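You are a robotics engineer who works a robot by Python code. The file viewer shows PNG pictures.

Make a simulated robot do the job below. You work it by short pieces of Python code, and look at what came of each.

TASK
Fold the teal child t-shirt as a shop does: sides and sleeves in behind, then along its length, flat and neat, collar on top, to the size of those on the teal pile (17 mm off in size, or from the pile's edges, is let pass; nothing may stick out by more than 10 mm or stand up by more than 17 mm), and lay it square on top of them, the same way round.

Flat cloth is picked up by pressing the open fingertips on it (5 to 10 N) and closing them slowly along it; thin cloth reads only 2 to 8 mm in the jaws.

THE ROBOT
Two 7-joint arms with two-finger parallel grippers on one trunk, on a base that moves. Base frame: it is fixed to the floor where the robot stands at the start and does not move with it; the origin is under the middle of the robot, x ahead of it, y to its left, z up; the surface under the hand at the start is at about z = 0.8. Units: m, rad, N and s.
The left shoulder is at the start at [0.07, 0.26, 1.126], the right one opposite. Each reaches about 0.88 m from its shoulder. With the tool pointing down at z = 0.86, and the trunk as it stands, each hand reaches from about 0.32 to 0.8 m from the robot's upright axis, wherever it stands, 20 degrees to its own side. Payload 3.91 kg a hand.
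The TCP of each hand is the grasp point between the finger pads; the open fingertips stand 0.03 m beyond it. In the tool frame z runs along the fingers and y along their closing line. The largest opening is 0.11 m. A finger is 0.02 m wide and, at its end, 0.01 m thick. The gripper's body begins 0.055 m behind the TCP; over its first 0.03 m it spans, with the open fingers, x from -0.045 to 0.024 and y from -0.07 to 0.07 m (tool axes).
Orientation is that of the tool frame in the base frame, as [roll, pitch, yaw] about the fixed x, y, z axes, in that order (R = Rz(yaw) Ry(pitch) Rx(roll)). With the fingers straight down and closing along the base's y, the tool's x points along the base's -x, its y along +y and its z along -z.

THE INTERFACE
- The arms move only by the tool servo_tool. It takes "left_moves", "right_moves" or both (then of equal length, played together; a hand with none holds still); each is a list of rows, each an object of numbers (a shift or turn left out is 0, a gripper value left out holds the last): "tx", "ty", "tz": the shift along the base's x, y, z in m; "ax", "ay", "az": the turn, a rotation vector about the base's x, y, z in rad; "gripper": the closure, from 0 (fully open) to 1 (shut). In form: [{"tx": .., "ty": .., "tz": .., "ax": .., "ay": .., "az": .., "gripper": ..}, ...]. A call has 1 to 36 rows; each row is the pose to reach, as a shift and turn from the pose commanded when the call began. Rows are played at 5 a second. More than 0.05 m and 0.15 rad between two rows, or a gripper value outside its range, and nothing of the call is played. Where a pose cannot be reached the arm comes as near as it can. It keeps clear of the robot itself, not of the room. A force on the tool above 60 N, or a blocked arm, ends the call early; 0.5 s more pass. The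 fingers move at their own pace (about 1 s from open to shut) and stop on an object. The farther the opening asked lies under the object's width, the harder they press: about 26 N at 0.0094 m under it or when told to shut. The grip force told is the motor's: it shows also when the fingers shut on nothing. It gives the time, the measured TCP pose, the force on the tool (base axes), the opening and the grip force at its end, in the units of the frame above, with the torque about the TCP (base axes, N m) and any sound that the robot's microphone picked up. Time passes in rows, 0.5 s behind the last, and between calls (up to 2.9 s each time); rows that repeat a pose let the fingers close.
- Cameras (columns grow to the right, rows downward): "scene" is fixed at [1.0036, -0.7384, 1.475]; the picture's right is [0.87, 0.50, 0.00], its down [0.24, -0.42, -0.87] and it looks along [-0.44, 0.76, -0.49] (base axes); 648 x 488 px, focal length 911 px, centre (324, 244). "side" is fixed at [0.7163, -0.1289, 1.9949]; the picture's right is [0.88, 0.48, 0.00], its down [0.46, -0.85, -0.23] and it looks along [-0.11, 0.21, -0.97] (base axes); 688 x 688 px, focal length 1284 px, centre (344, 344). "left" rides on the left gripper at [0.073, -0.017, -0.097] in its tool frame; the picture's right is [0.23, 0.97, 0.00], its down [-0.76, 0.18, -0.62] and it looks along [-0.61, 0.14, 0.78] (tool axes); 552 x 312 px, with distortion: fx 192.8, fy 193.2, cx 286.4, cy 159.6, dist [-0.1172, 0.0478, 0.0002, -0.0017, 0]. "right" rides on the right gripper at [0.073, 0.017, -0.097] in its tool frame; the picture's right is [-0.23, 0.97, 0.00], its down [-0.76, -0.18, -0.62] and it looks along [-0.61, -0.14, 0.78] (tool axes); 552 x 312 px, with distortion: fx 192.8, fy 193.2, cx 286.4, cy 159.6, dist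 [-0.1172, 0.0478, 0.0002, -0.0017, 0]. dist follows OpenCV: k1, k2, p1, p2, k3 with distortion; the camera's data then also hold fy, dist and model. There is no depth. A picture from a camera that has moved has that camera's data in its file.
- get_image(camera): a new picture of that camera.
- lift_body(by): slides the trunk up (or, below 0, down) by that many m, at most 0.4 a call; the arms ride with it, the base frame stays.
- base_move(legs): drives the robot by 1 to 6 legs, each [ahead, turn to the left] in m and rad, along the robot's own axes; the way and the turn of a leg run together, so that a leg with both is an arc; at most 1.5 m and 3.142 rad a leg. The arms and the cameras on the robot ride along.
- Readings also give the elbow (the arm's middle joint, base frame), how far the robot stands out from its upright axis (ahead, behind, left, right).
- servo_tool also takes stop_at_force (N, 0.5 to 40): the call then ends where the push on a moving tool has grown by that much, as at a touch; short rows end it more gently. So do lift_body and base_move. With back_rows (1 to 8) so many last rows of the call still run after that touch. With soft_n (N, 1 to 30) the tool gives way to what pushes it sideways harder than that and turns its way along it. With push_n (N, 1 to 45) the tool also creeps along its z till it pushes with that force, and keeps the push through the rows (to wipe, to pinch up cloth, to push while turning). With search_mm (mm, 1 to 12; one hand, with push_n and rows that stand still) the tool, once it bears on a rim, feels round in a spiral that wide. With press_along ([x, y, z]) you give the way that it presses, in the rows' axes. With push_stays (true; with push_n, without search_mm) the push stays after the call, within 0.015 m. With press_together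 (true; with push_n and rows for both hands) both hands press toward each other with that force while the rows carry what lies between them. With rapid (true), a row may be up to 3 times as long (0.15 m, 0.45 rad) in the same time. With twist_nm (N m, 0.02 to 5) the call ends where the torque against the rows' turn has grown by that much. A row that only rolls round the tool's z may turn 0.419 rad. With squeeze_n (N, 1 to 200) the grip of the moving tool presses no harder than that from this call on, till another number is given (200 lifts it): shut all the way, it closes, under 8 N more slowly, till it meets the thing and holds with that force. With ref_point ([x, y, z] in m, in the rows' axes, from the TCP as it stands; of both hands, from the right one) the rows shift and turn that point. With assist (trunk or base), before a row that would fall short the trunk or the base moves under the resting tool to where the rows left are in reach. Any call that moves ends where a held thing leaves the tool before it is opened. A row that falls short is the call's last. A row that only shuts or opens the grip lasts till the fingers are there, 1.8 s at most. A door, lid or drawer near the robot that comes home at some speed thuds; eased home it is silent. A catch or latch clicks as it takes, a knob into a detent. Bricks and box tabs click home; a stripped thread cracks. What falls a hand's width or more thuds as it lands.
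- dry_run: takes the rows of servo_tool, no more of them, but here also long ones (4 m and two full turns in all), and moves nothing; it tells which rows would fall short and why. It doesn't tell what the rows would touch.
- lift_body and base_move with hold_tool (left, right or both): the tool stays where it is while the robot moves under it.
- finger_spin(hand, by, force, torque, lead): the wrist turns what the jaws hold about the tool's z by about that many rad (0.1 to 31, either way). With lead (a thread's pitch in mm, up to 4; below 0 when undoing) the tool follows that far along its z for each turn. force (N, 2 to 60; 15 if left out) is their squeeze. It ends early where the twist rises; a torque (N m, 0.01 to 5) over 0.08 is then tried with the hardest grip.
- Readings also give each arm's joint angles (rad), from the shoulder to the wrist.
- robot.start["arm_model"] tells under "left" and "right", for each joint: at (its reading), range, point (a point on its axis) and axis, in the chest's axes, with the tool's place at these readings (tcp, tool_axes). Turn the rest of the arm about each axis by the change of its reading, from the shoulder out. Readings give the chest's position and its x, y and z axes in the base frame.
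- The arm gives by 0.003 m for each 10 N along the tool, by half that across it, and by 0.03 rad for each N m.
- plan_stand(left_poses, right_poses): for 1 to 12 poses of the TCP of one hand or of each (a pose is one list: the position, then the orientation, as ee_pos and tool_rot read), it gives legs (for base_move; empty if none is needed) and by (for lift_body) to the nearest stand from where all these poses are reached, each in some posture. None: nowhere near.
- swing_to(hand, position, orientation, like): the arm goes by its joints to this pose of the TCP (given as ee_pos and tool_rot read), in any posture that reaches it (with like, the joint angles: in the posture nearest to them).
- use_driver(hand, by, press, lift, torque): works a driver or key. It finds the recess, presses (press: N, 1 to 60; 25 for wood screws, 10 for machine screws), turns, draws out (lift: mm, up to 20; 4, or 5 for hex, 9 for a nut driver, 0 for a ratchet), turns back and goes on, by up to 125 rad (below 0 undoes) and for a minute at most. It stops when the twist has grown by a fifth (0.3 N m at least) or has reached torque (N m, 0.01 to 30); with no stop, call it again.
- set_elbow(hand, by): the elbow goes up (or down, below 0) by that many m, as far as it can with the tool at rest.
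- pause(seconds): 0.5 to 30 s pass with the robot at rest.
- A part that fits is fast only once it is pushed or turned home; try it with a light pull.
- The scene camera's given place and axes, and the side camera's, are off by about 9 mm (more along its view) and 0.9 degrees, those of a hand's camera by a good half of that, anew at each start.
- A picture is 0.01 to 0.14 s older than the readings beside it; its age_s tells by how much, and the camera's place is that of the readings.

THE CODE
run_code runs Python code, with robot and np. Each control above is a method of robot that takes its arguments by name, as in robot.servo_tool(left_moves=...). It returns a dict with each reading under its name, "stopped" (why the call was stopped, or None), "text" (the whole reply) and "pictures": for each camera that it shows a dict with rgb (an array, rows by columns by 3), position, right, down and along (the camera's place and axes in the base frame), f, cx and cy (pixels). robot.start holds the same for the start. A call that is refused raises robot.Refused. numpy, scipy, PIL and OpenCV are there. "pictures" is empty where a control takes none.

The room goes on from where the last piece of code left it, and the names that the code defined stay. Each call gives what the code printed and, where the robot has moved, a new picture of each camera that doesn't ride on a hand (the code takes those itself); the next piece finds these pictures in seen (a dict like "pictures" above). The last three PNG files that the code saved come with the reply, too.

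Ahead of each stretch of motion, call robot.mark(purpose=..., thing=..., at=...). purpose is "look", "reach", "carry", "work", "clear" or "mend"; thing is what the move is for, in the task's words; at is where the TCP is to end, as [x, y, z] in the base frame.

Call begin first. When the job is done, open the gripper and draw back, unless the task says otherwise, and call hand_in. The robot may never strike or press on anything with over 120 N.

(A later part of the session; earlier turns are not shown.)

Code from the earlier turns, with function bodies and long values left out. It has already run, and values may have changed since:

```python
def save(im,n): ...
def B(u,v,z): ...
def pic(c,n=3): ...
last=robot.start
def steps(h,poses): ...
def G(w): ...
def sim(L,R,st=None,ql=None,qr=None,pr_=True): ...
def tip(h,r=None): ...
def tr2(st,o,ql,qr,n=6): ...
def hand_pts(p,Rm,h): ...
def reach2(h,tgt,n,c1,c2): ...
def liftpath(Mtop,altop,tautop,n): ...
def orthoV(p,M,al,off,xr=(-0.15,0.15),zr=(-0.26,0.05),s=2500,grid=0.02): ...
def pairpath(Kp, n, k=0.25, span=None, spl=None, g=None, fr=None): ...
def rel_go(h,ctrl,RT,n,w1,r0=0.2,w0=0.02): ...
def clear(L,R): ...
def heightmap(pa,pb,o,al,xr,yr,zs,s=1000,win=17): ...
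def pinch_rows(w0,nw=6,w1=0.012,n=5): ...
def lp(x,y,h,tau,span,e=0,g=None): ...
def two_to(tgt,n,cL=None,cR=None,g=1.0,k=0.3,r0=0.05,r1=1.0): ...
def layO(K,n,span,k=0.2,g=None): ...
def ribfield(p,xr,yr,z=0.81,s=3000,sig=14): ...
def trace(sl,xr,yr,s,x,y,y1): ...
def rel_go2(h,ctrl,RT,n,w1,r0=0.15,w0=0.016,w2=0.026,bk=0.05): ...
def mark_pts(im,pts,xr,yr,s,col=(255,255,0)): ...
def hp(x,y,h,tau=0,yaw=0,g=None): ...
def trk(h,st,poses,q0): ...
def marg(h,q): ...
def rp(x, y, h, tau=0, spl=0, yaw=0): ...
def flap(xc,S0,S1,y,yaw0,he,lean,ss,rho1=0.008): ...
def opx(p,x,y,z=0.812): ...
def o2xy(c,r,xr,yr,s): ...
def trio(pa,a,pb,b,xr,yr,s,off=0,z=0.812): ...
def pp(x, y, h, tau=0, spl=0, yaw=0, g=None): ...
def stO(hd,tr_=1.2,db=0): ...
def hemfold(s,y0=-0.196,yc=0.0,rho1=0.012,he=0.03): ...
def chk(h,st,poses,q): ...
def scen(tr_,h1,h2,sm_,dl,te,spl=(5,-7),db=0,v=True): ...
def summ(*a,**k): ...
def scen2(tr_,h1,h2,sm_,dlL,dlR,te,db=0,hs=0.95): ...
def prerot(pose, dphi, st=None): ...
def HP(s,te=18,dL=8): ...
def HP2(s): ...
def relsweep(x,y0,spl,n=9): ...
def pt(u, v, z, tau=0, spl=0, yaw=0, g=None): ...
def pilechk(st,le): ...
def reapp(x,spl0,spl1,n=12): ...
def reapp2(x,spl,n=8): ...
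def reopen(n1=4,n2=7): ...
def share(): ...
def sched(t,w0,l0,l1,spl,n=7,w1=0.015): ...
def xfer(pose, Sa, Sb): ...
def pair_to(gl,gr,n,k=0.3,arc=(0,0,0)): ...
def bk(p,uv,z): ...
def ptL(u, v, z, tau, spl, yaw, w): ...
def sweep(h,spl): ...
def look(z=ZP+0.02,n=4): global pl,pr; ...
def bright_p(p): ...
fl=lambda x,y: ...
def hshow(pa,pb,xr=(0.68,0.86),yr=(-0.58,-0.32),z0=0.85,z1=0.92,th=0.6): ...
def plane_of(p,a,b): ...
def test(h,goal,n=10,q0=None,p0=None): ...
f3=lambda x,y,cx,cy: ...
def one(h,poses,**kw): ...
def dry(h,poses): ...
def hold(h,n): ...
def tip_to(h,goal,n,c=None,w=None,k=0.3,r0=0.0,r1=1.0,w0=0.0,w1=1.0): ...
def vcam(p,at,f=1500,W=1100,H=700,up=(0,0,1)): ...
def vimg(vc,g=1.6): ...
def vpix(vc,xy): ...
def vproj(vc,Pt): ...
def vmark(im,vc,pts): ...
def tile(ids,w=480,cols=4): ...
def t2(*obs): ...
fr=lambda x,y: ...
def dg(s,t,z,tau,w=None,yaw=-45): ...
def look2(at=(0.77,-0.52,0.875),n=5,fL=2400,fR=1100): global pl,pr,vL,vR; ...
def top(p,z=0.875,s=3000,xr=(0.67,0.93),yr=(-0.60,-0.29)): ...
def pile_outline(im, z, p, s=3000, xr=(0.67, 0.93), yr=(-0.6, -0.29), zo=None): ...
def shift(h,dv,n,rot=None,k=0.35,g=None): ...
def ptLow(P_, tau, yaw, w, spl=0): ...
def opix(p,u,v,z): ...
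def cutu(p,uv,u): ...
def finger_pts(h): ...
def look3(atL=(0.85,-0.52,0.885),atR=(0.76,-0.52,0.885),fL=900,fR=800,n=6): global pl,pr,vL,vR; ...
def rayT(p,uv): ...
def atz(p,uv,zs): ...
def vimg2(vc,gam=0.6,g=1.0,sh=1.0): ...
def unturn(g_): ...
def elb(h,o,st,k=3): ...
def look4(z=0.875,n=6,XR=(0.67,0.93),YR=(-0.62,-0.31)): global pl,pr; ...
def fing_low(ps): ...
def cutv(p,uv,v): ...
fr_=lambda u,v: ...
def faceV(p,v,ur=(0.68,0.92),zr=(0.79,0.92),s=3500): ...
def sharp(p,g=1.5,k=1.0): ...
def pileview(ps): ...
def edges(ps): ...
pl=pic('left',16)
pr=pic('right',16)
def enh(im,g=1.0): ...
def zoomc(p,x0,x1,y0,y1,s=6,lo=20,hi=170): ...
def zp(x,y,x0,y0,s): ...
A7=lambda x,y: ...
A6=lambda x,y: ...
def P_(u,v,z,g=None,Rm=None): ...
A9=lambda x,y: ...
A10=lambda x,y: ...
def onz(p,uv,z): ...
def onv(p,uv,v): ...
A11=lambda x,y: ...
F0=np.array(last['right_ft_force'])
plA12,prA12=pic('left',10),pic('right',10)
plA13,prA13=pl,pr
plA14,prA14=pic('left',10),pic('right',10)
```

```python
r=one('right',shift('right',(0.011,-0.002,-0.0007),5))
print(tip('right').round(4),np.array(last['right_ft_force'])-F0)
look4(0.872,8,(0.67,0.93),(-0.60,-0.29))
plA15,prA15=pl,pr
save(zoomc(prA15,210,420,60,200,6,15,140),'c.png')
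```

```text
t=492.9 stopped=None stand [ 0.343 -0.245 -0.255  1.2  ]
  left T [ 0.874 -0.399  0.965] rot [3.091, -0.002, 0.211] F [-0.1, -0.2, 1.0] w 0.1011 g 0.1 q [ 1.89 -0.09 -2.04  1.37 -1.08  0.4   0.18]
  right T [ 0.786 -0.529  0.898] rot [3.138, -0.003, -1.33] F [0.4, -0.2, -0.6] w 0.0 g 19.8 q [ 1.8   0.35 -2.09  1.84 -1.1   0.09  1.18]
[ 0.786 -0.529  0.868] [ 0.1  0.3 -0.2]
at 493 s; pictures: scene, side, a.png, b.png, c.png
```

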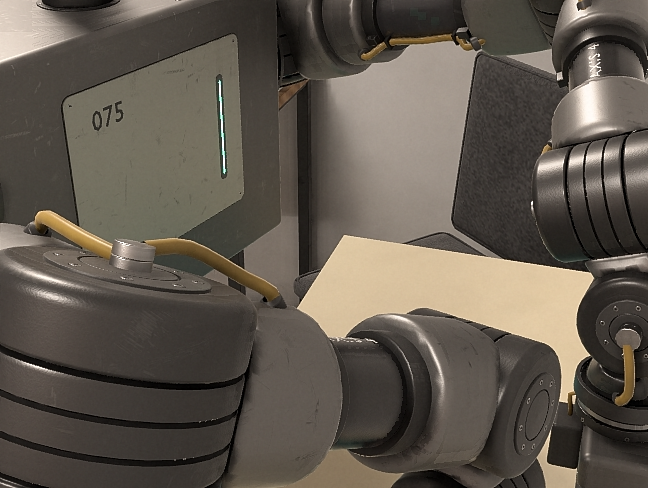

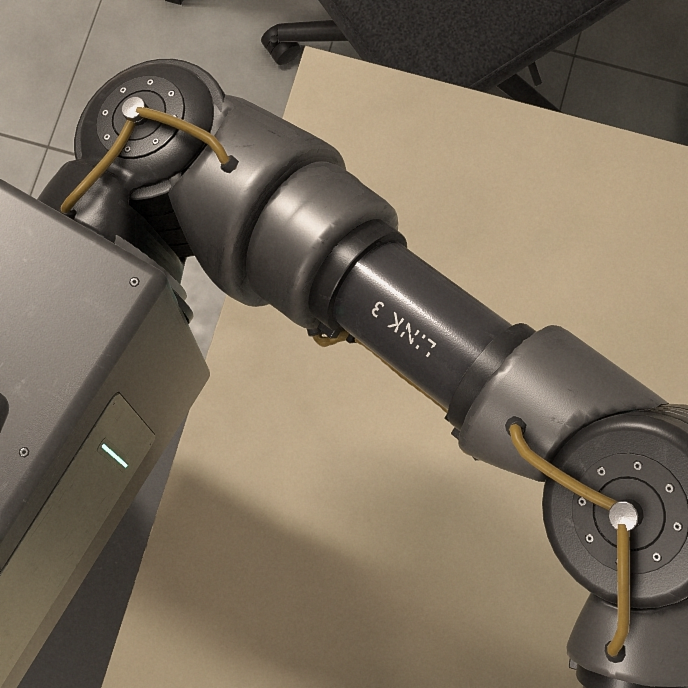

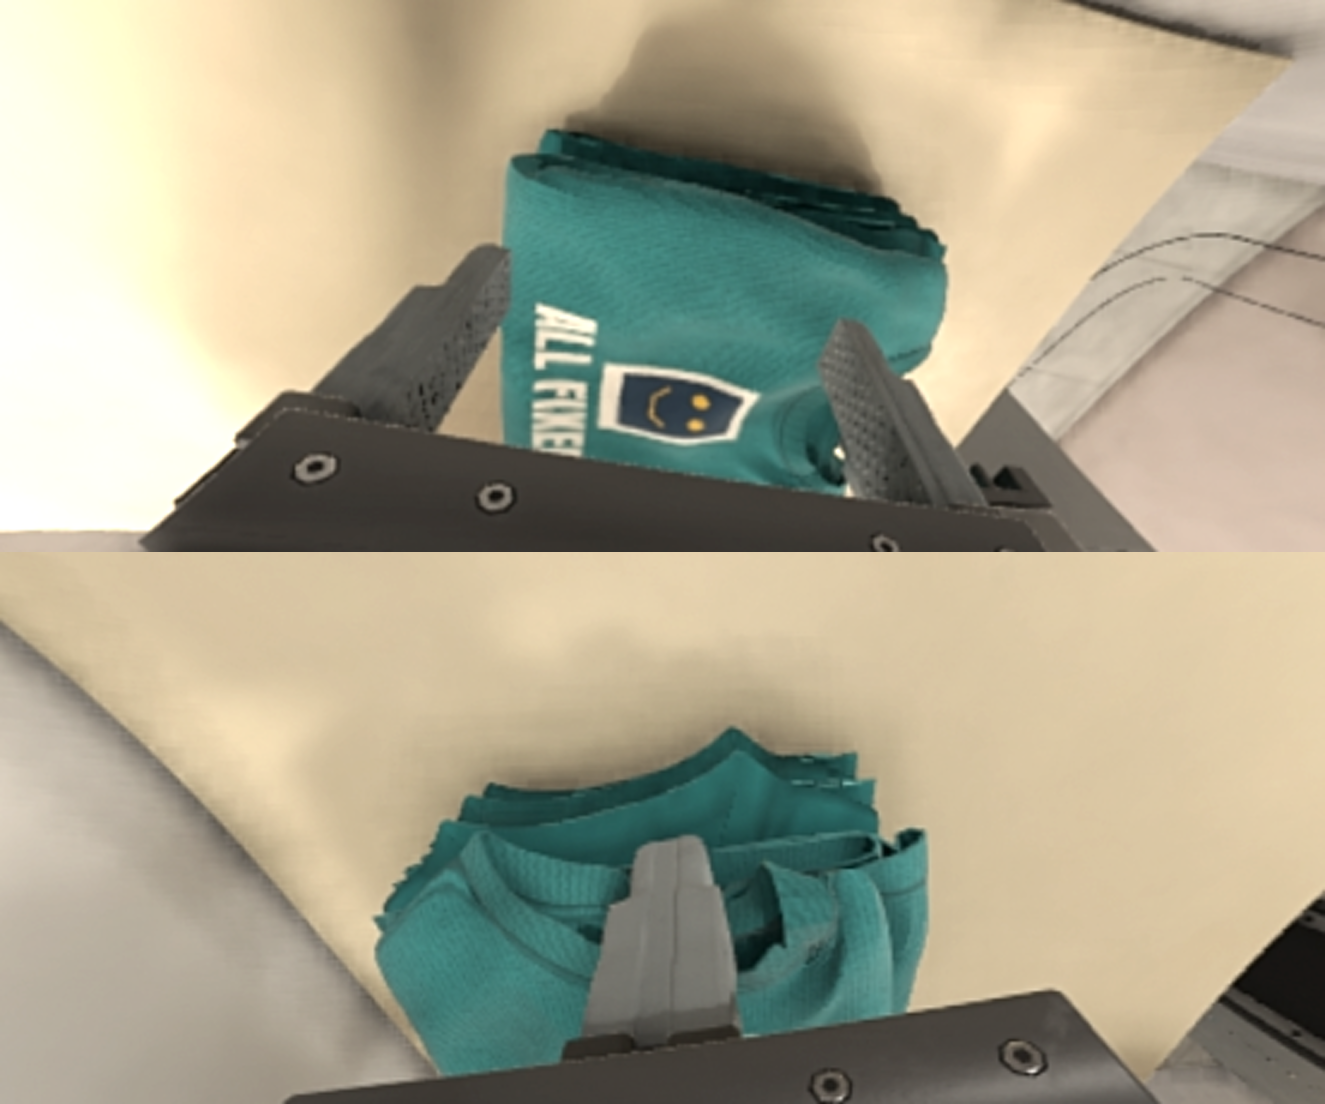

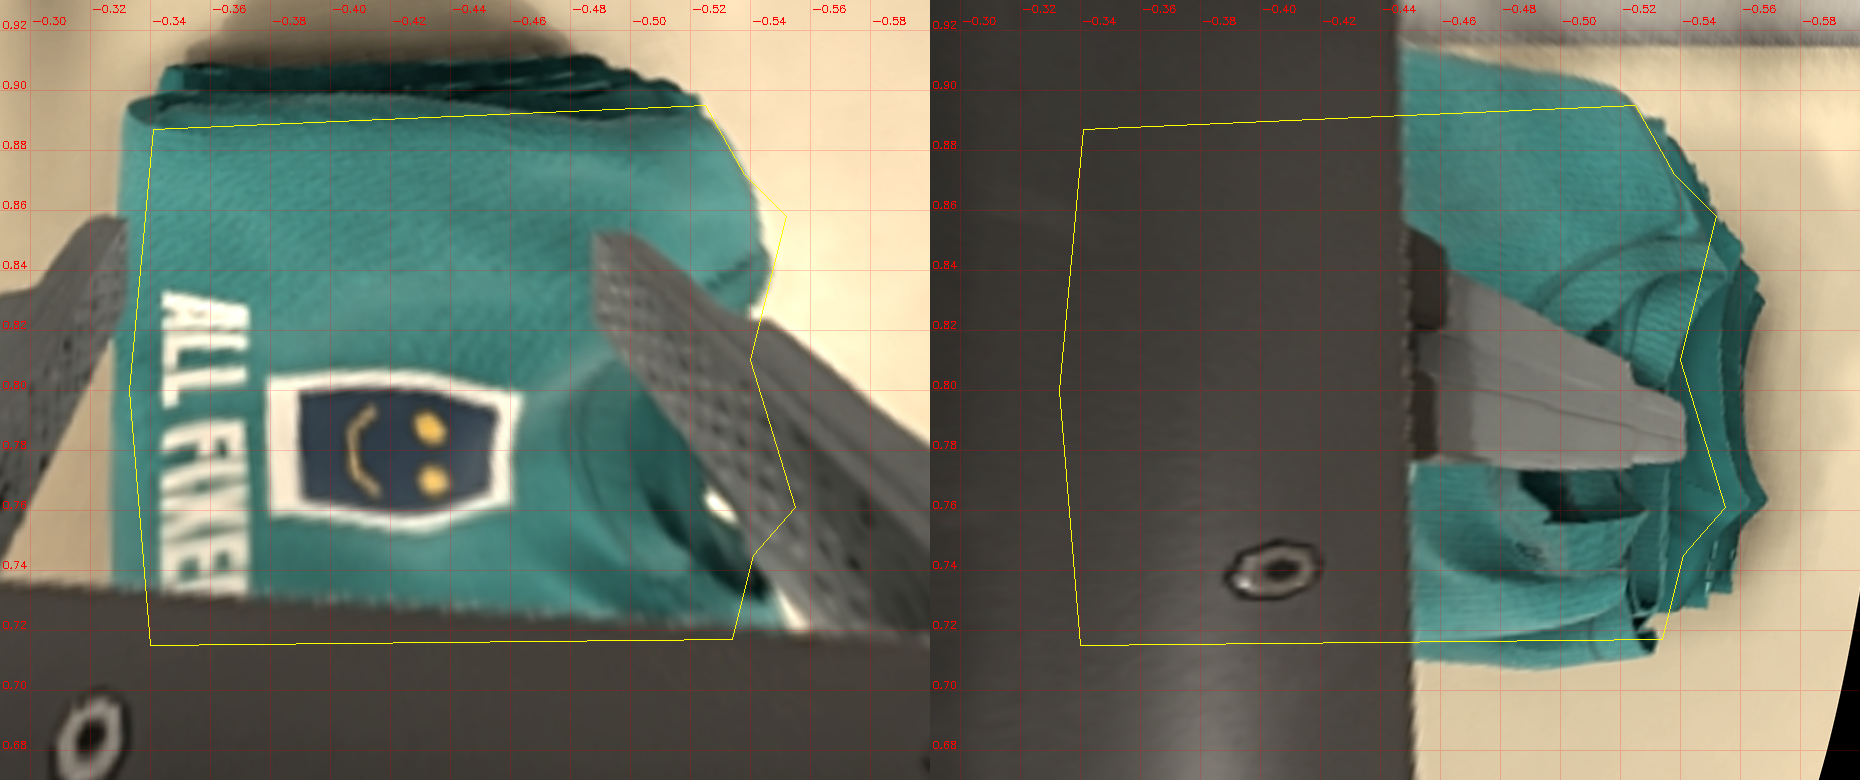

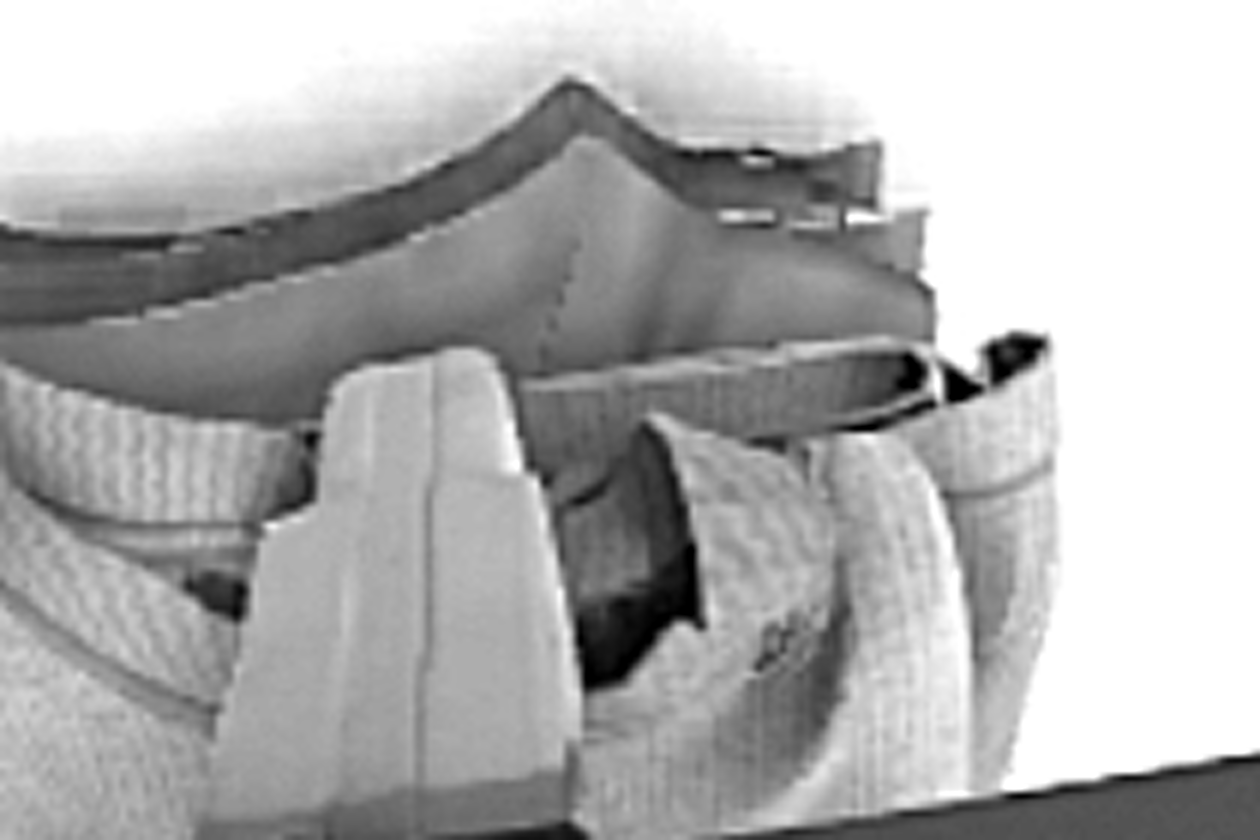

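```python
robot.mark(purpose='clear',thing='neckline of the folded teal t-shirt',at=B(0.772,-0.56,0.95).tolist())
path=[(0.785,-0.531,0.870),(0.783,-0.537,0.872),(0.780,-0.546,0.873),(0.778,-0.555,0.875),(0.776,-0.563,0.881),(0.776,-0.566,0.895),(0.778,-0.560,0.912),(0.781,-0.550,0.924),(0.783,-0.544,0.928)]
gs=[None]*5+[G(0.02),G(0.05),G(0.08),G(0.10)]
r=one('right',[P_(*x,g=g_) for x,g_ in zip(path,gs)])
look4(0.88,10,(0.67,0.93),(-0.60,-0.29))
plA16,prA16=pl,pr
save(zoomc(prA16,185,395,60,210,6,15,150),'c.png')
```

```text
t=495.4 stopped=None stand [ 0.343 -0.245 -0.255  1.2  ]
  left T [ 0.874 -0.399  0.965] rot [3.091, -0.002, 0.211] F [-0.2, -0.2, 0.8] w 0.1011 g 0.0 q [ 1.89 -0.09 -2.04  1.37 -1.08  0.4   0.18]
  right T [ 0.783 -0.544  0.958] rot [-3.14, -0.007, -1.33] F [0.3, -0.3, -0.4] w 0.1005 g 0.1 q [ 1.92  0.4  -2.05  1.9  -1.15  0.2   1.18]
at 495 s; pictures: scene, side, a.png, b.png, c.png
```

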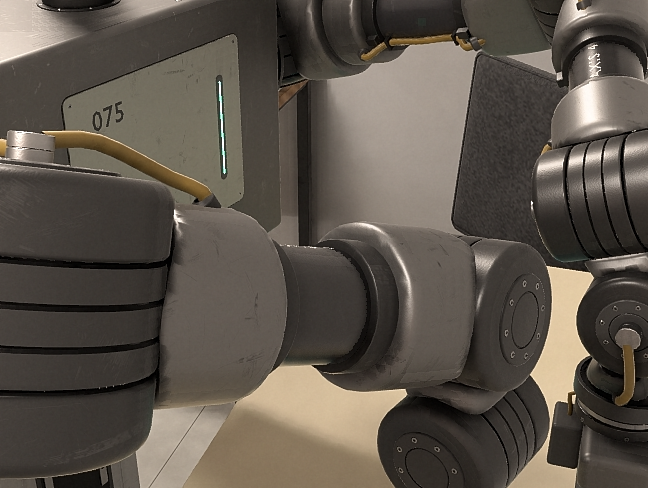

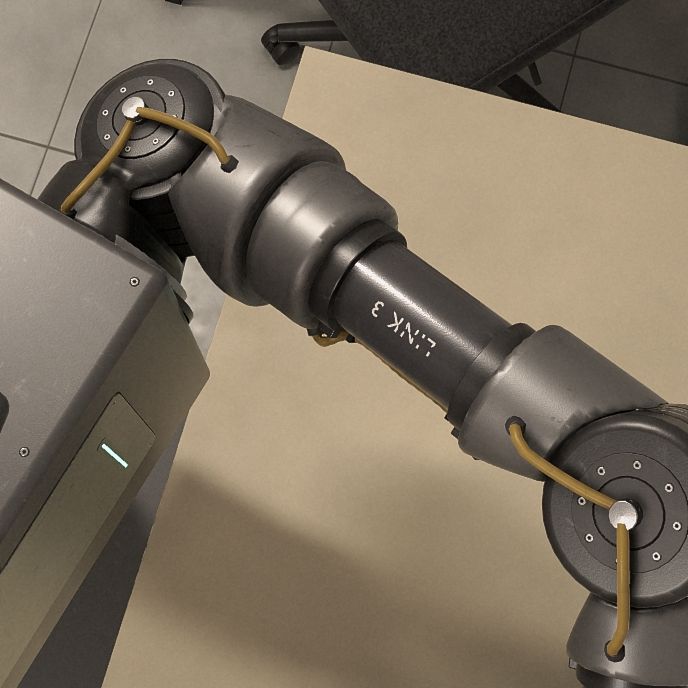

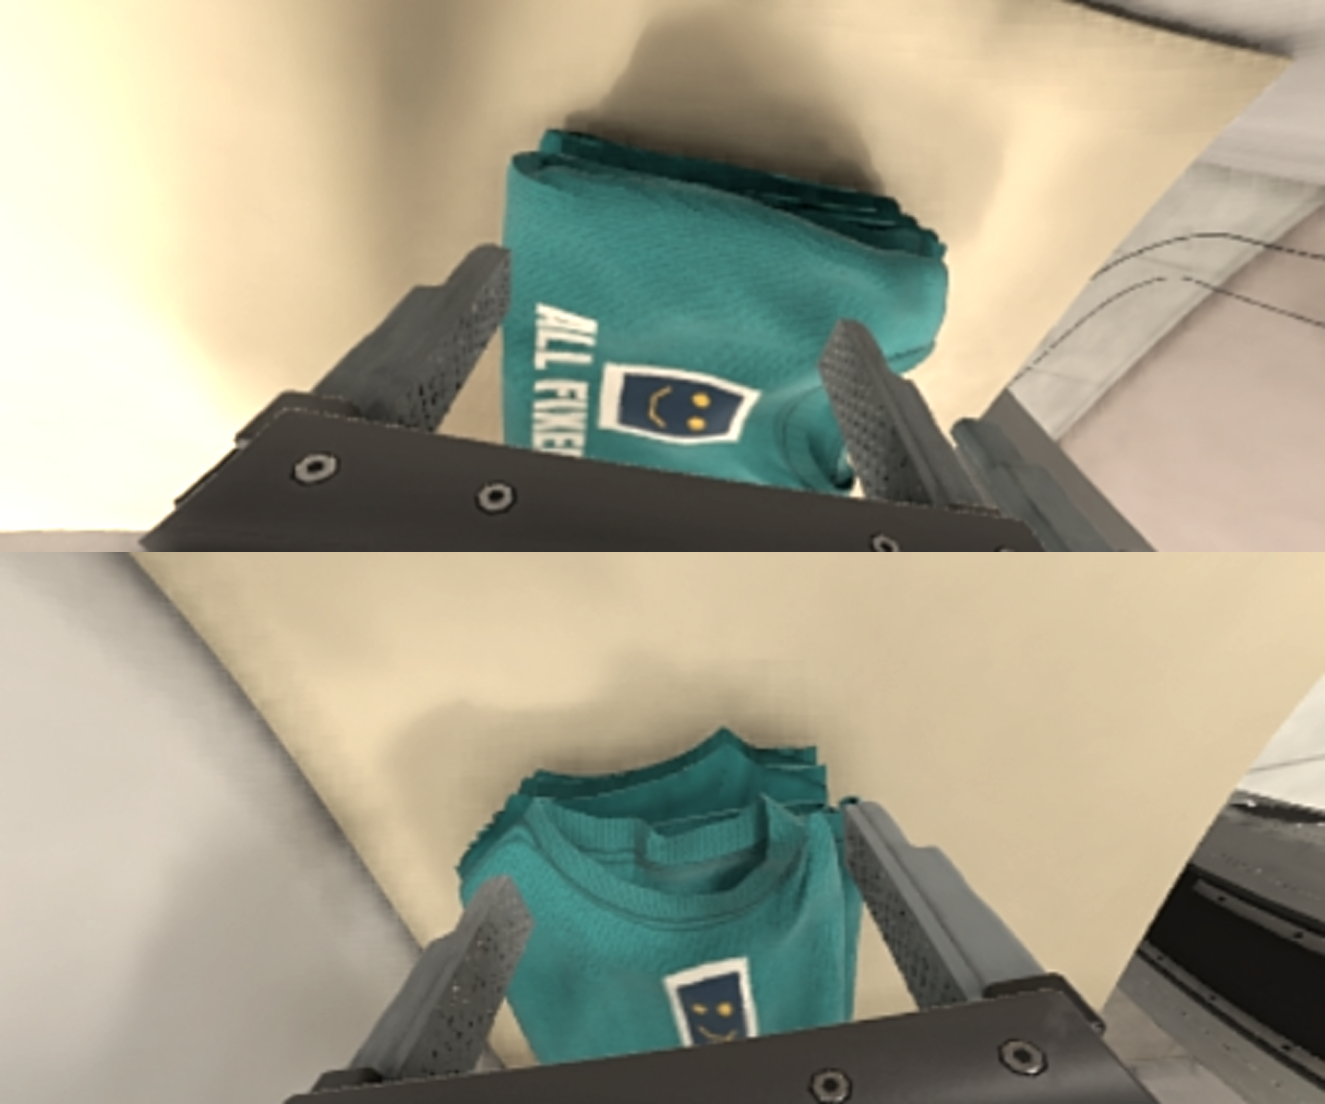

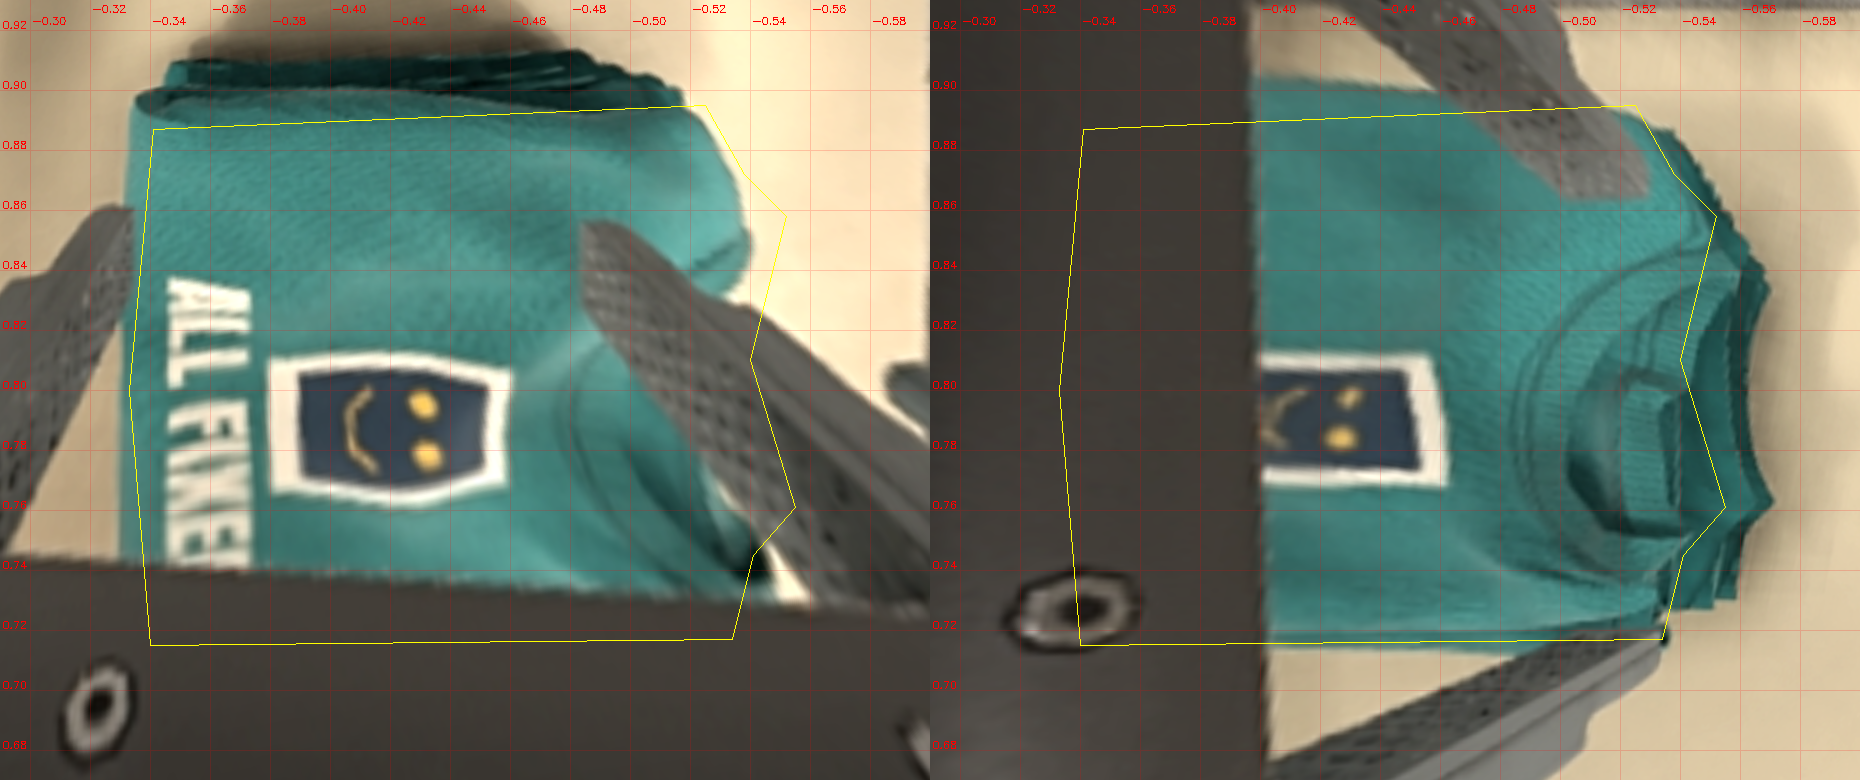

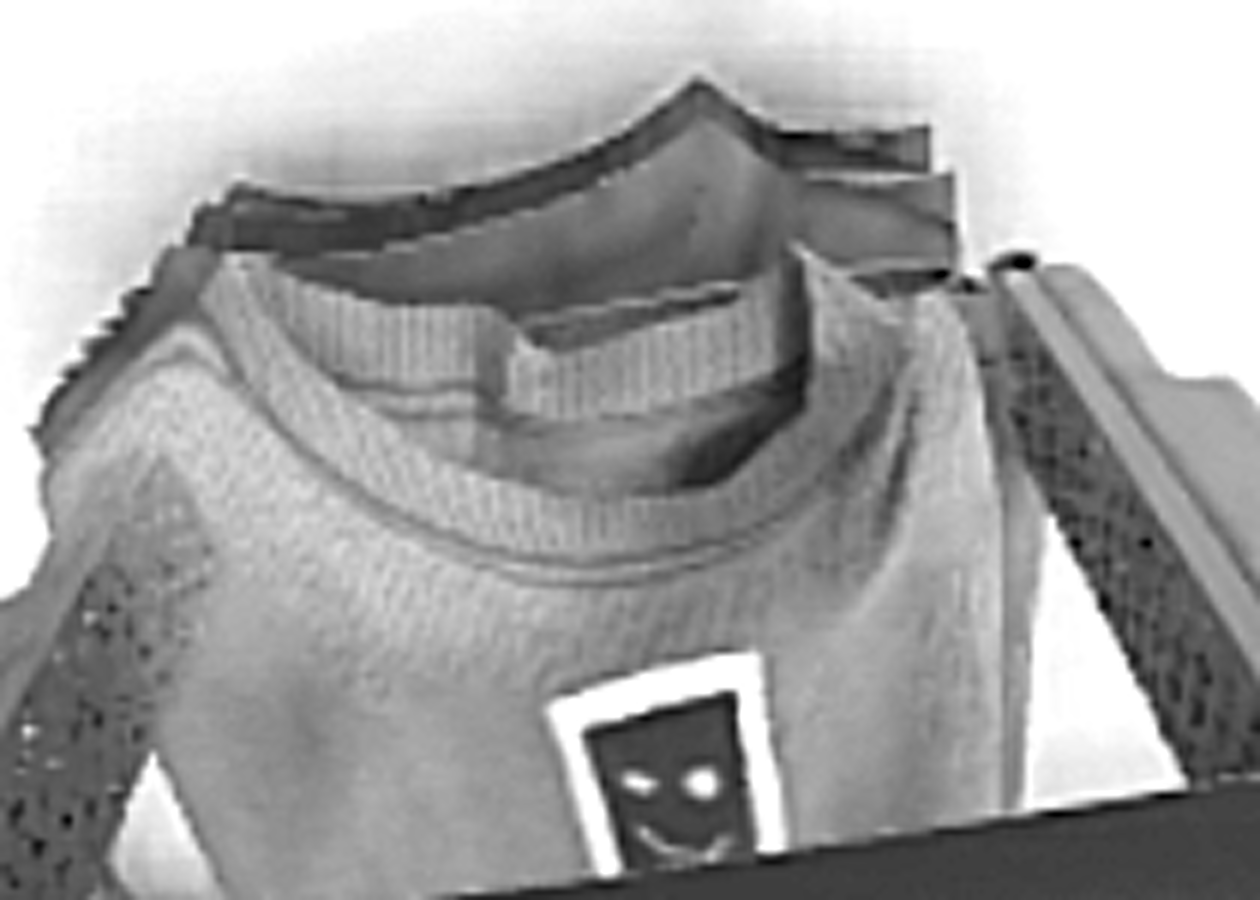

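```python
def two(n,f,z):
    n=np.array(n);f=np.array(f); c=(n+f)/2; dv=f-n; ang=np.degrees(np.arctan2(dv[1],dv[0])); w=min(0.11,np.linalg.norm(dv)-0.01)
    return pt(c[0],c[1],z,0,0,-90+ang,G(w)),w
g1,w1=two((0.742,-0.508),(0.848,-0.520),0.908)
Rr=tip_to('right',g1,4,w=w1); print(steps('right',Rr),clear(hold('left',4),Rr)); _=sim(hold('left',4),Rr)
robot.mark(purpose='reach',thing='shoulders of the folded teal t-shirt, to smooth the collar',at=B(0.795,-0.52,0.908).tolist())
r=one('right',Rr)
plA17,prA17=pic('left',10),pic('right',10)
save(zoomc(prA17,185,395,20,170,6,15,150),'a.png')
save(hshow(prA16,prA17,(0.69,0.90),(-0.57,-0.41),0.86,0.91,0.5),'b.png')
```

```text
(np.float64(0.012384631780106676), 0.04583708934045068) [0.049, 0.042, 0.034, 0.03]
Lerr 0.0 Rerr 0.0 armdist 0.14 q end [ 1.86 -0.08 -1.99  1.35 -1.15  0.37  0.14] [ 1.85  0.32 -2.02  1.83 -1.16  0.17  1.34]
t=496.6 stopped=None stand [ 0.343 -0.245 -0.255  1.2  ]
  left T [ 0.874 -0.399  0.965] rot [3.091, -0.002, 0.211] F [-0.2, -0.7, 1.0] w 0.1011 g 0.0 q [ 1.89 -0.09 -2.04  1.37 -1.08  0.4   0.18]
  right T [ 0.795 -0.514  0.938] rot [3.14, -0.002, -1.471] F [0.5, -0.4, -0.6] w 0.0974 g 0.0 q [ 1.86  0.32 -2.03  1.84 -1.15  0.18  1.35]
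at 497 s; pictures: scene, side, a.png, b.png
```

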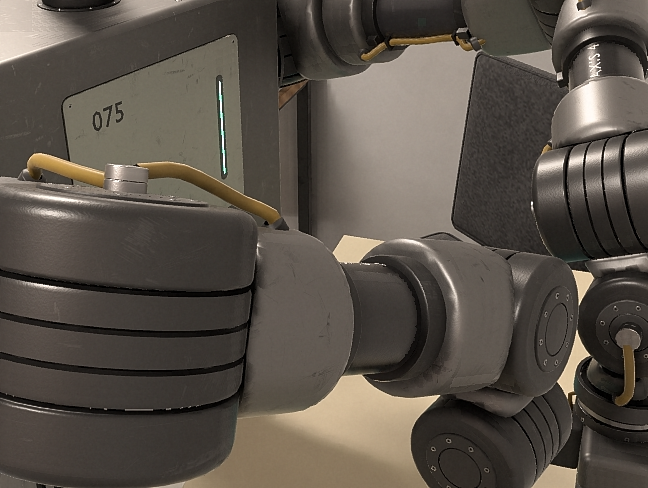

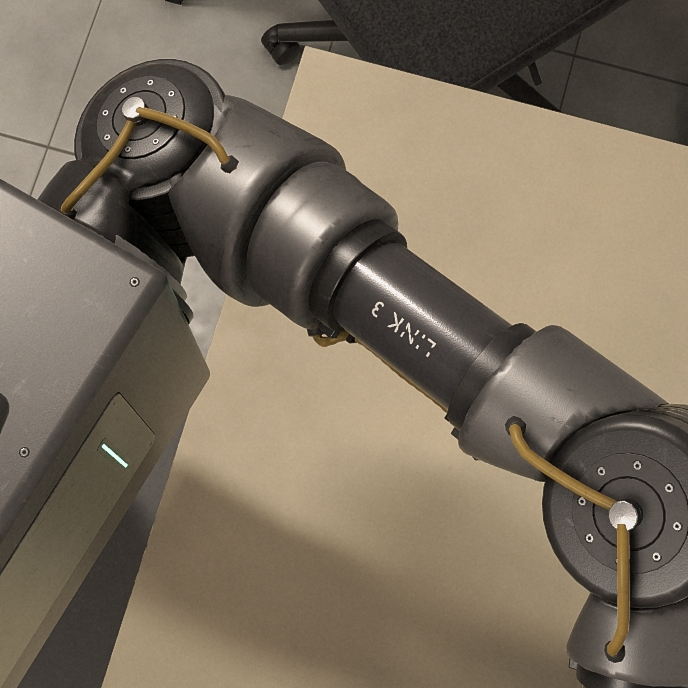

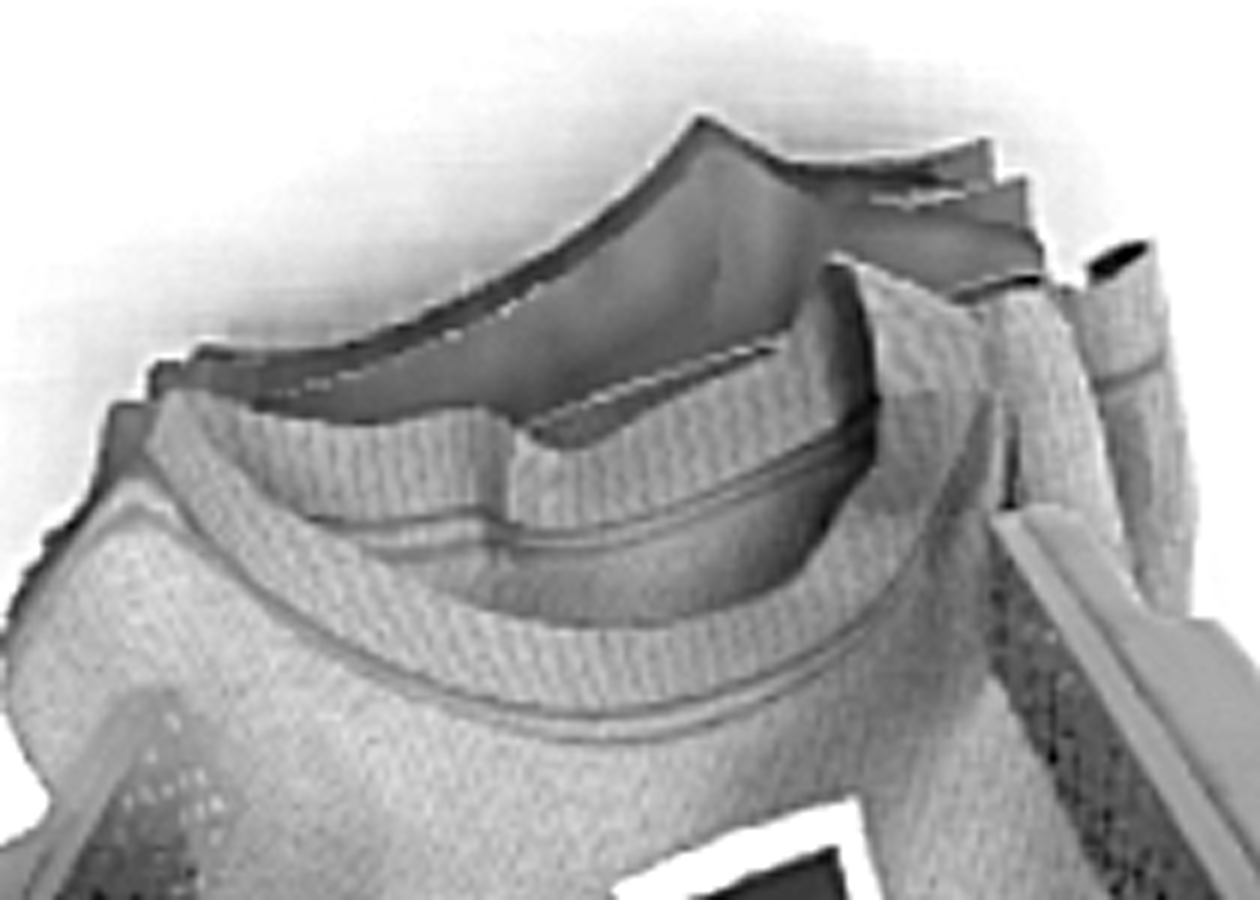

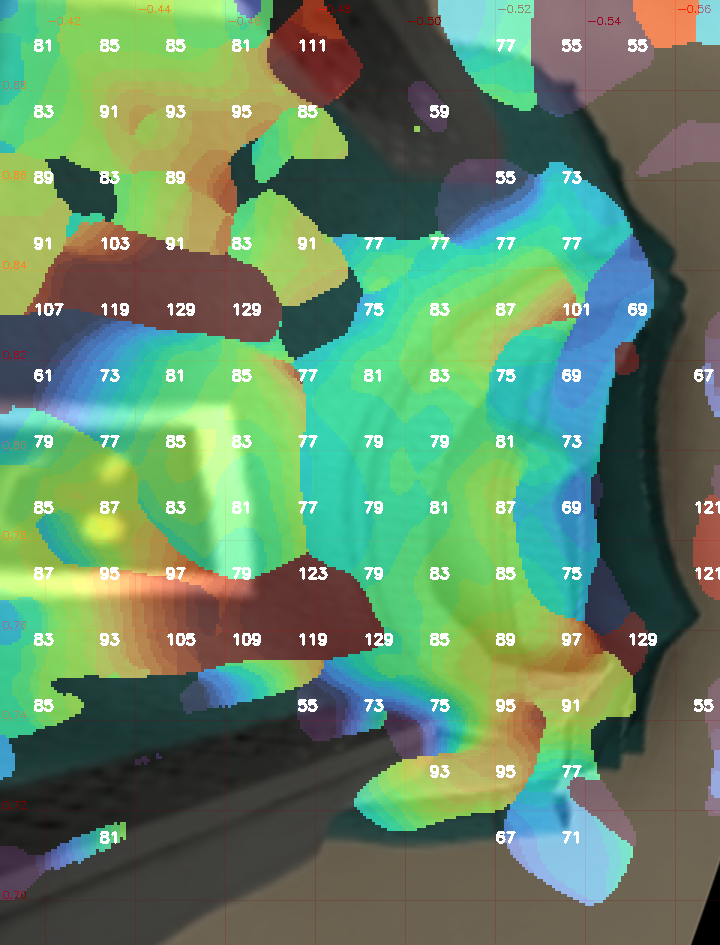

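```python
robot.mark(purpose='work',thing='folded teal t-shirt: smooth the collar and near shoulder outward',at=B(0.787,-0.527,0.906).tolist())
F0=np.array(last['right_ft_force'])
seq=[((0.743,-0.509),(0.849,-0.520),0.903),((0.743,-0.510),(0.850,-0.520),0.898),((0.742,-0.512),(0.849,-0.520),0.894),((0.741,-0.514),(0.848,-0.521),0.890),((0.740,-0.516),(0.847,-0.521),0.886),((0.739,-0.518),(0.846,-0.522),0.883),((0.738,-0.520),(0.845,-0.522),0.880),((0.737,-0.521),(0.844,-0.522),0.878)]
Rr=[two(*x)[0][:2]+(None,) for x in seq]
r=one('right',Rr,stop_at_force=2.0)
print(tip('right').round(4),np.array(last['right_ft_force'])-F0)
look4(0.878,8,(0.67,0.93),(-0.60,-0.29))
plA18,prA18=pl,pr
save(zoomc(prA18,170,420,40,200,5,15,150),'c.png')
```

```text
t=498.6 stopped=None stand [ 0.343 -0.245 -0.255  1.2  ]
  left T [ 0.874 -0.398  0.965] rot [3.091, -0.002, 0.211] F [-0.1, -0.6, 1.0] w 0.1011 g 0.1 q [ 1.89 -0.09 -2.04  1.37 -1.08  0.4   0.18]
  right T [ 0.79  -0.521  0.908] rot [-3.142, 0.004, -1.367] F [0.2, -0.2, 0.5] w 0.0974 g 0.0 q [ 1.81  0.34 -2.06  1.84 -1.12  0.11  1.23]
[ 0.79  -0.521  0.878] [-0.3  0.2  1.1]
at 499 s; pictures: scene, side, a.png, b.png, c.png
```

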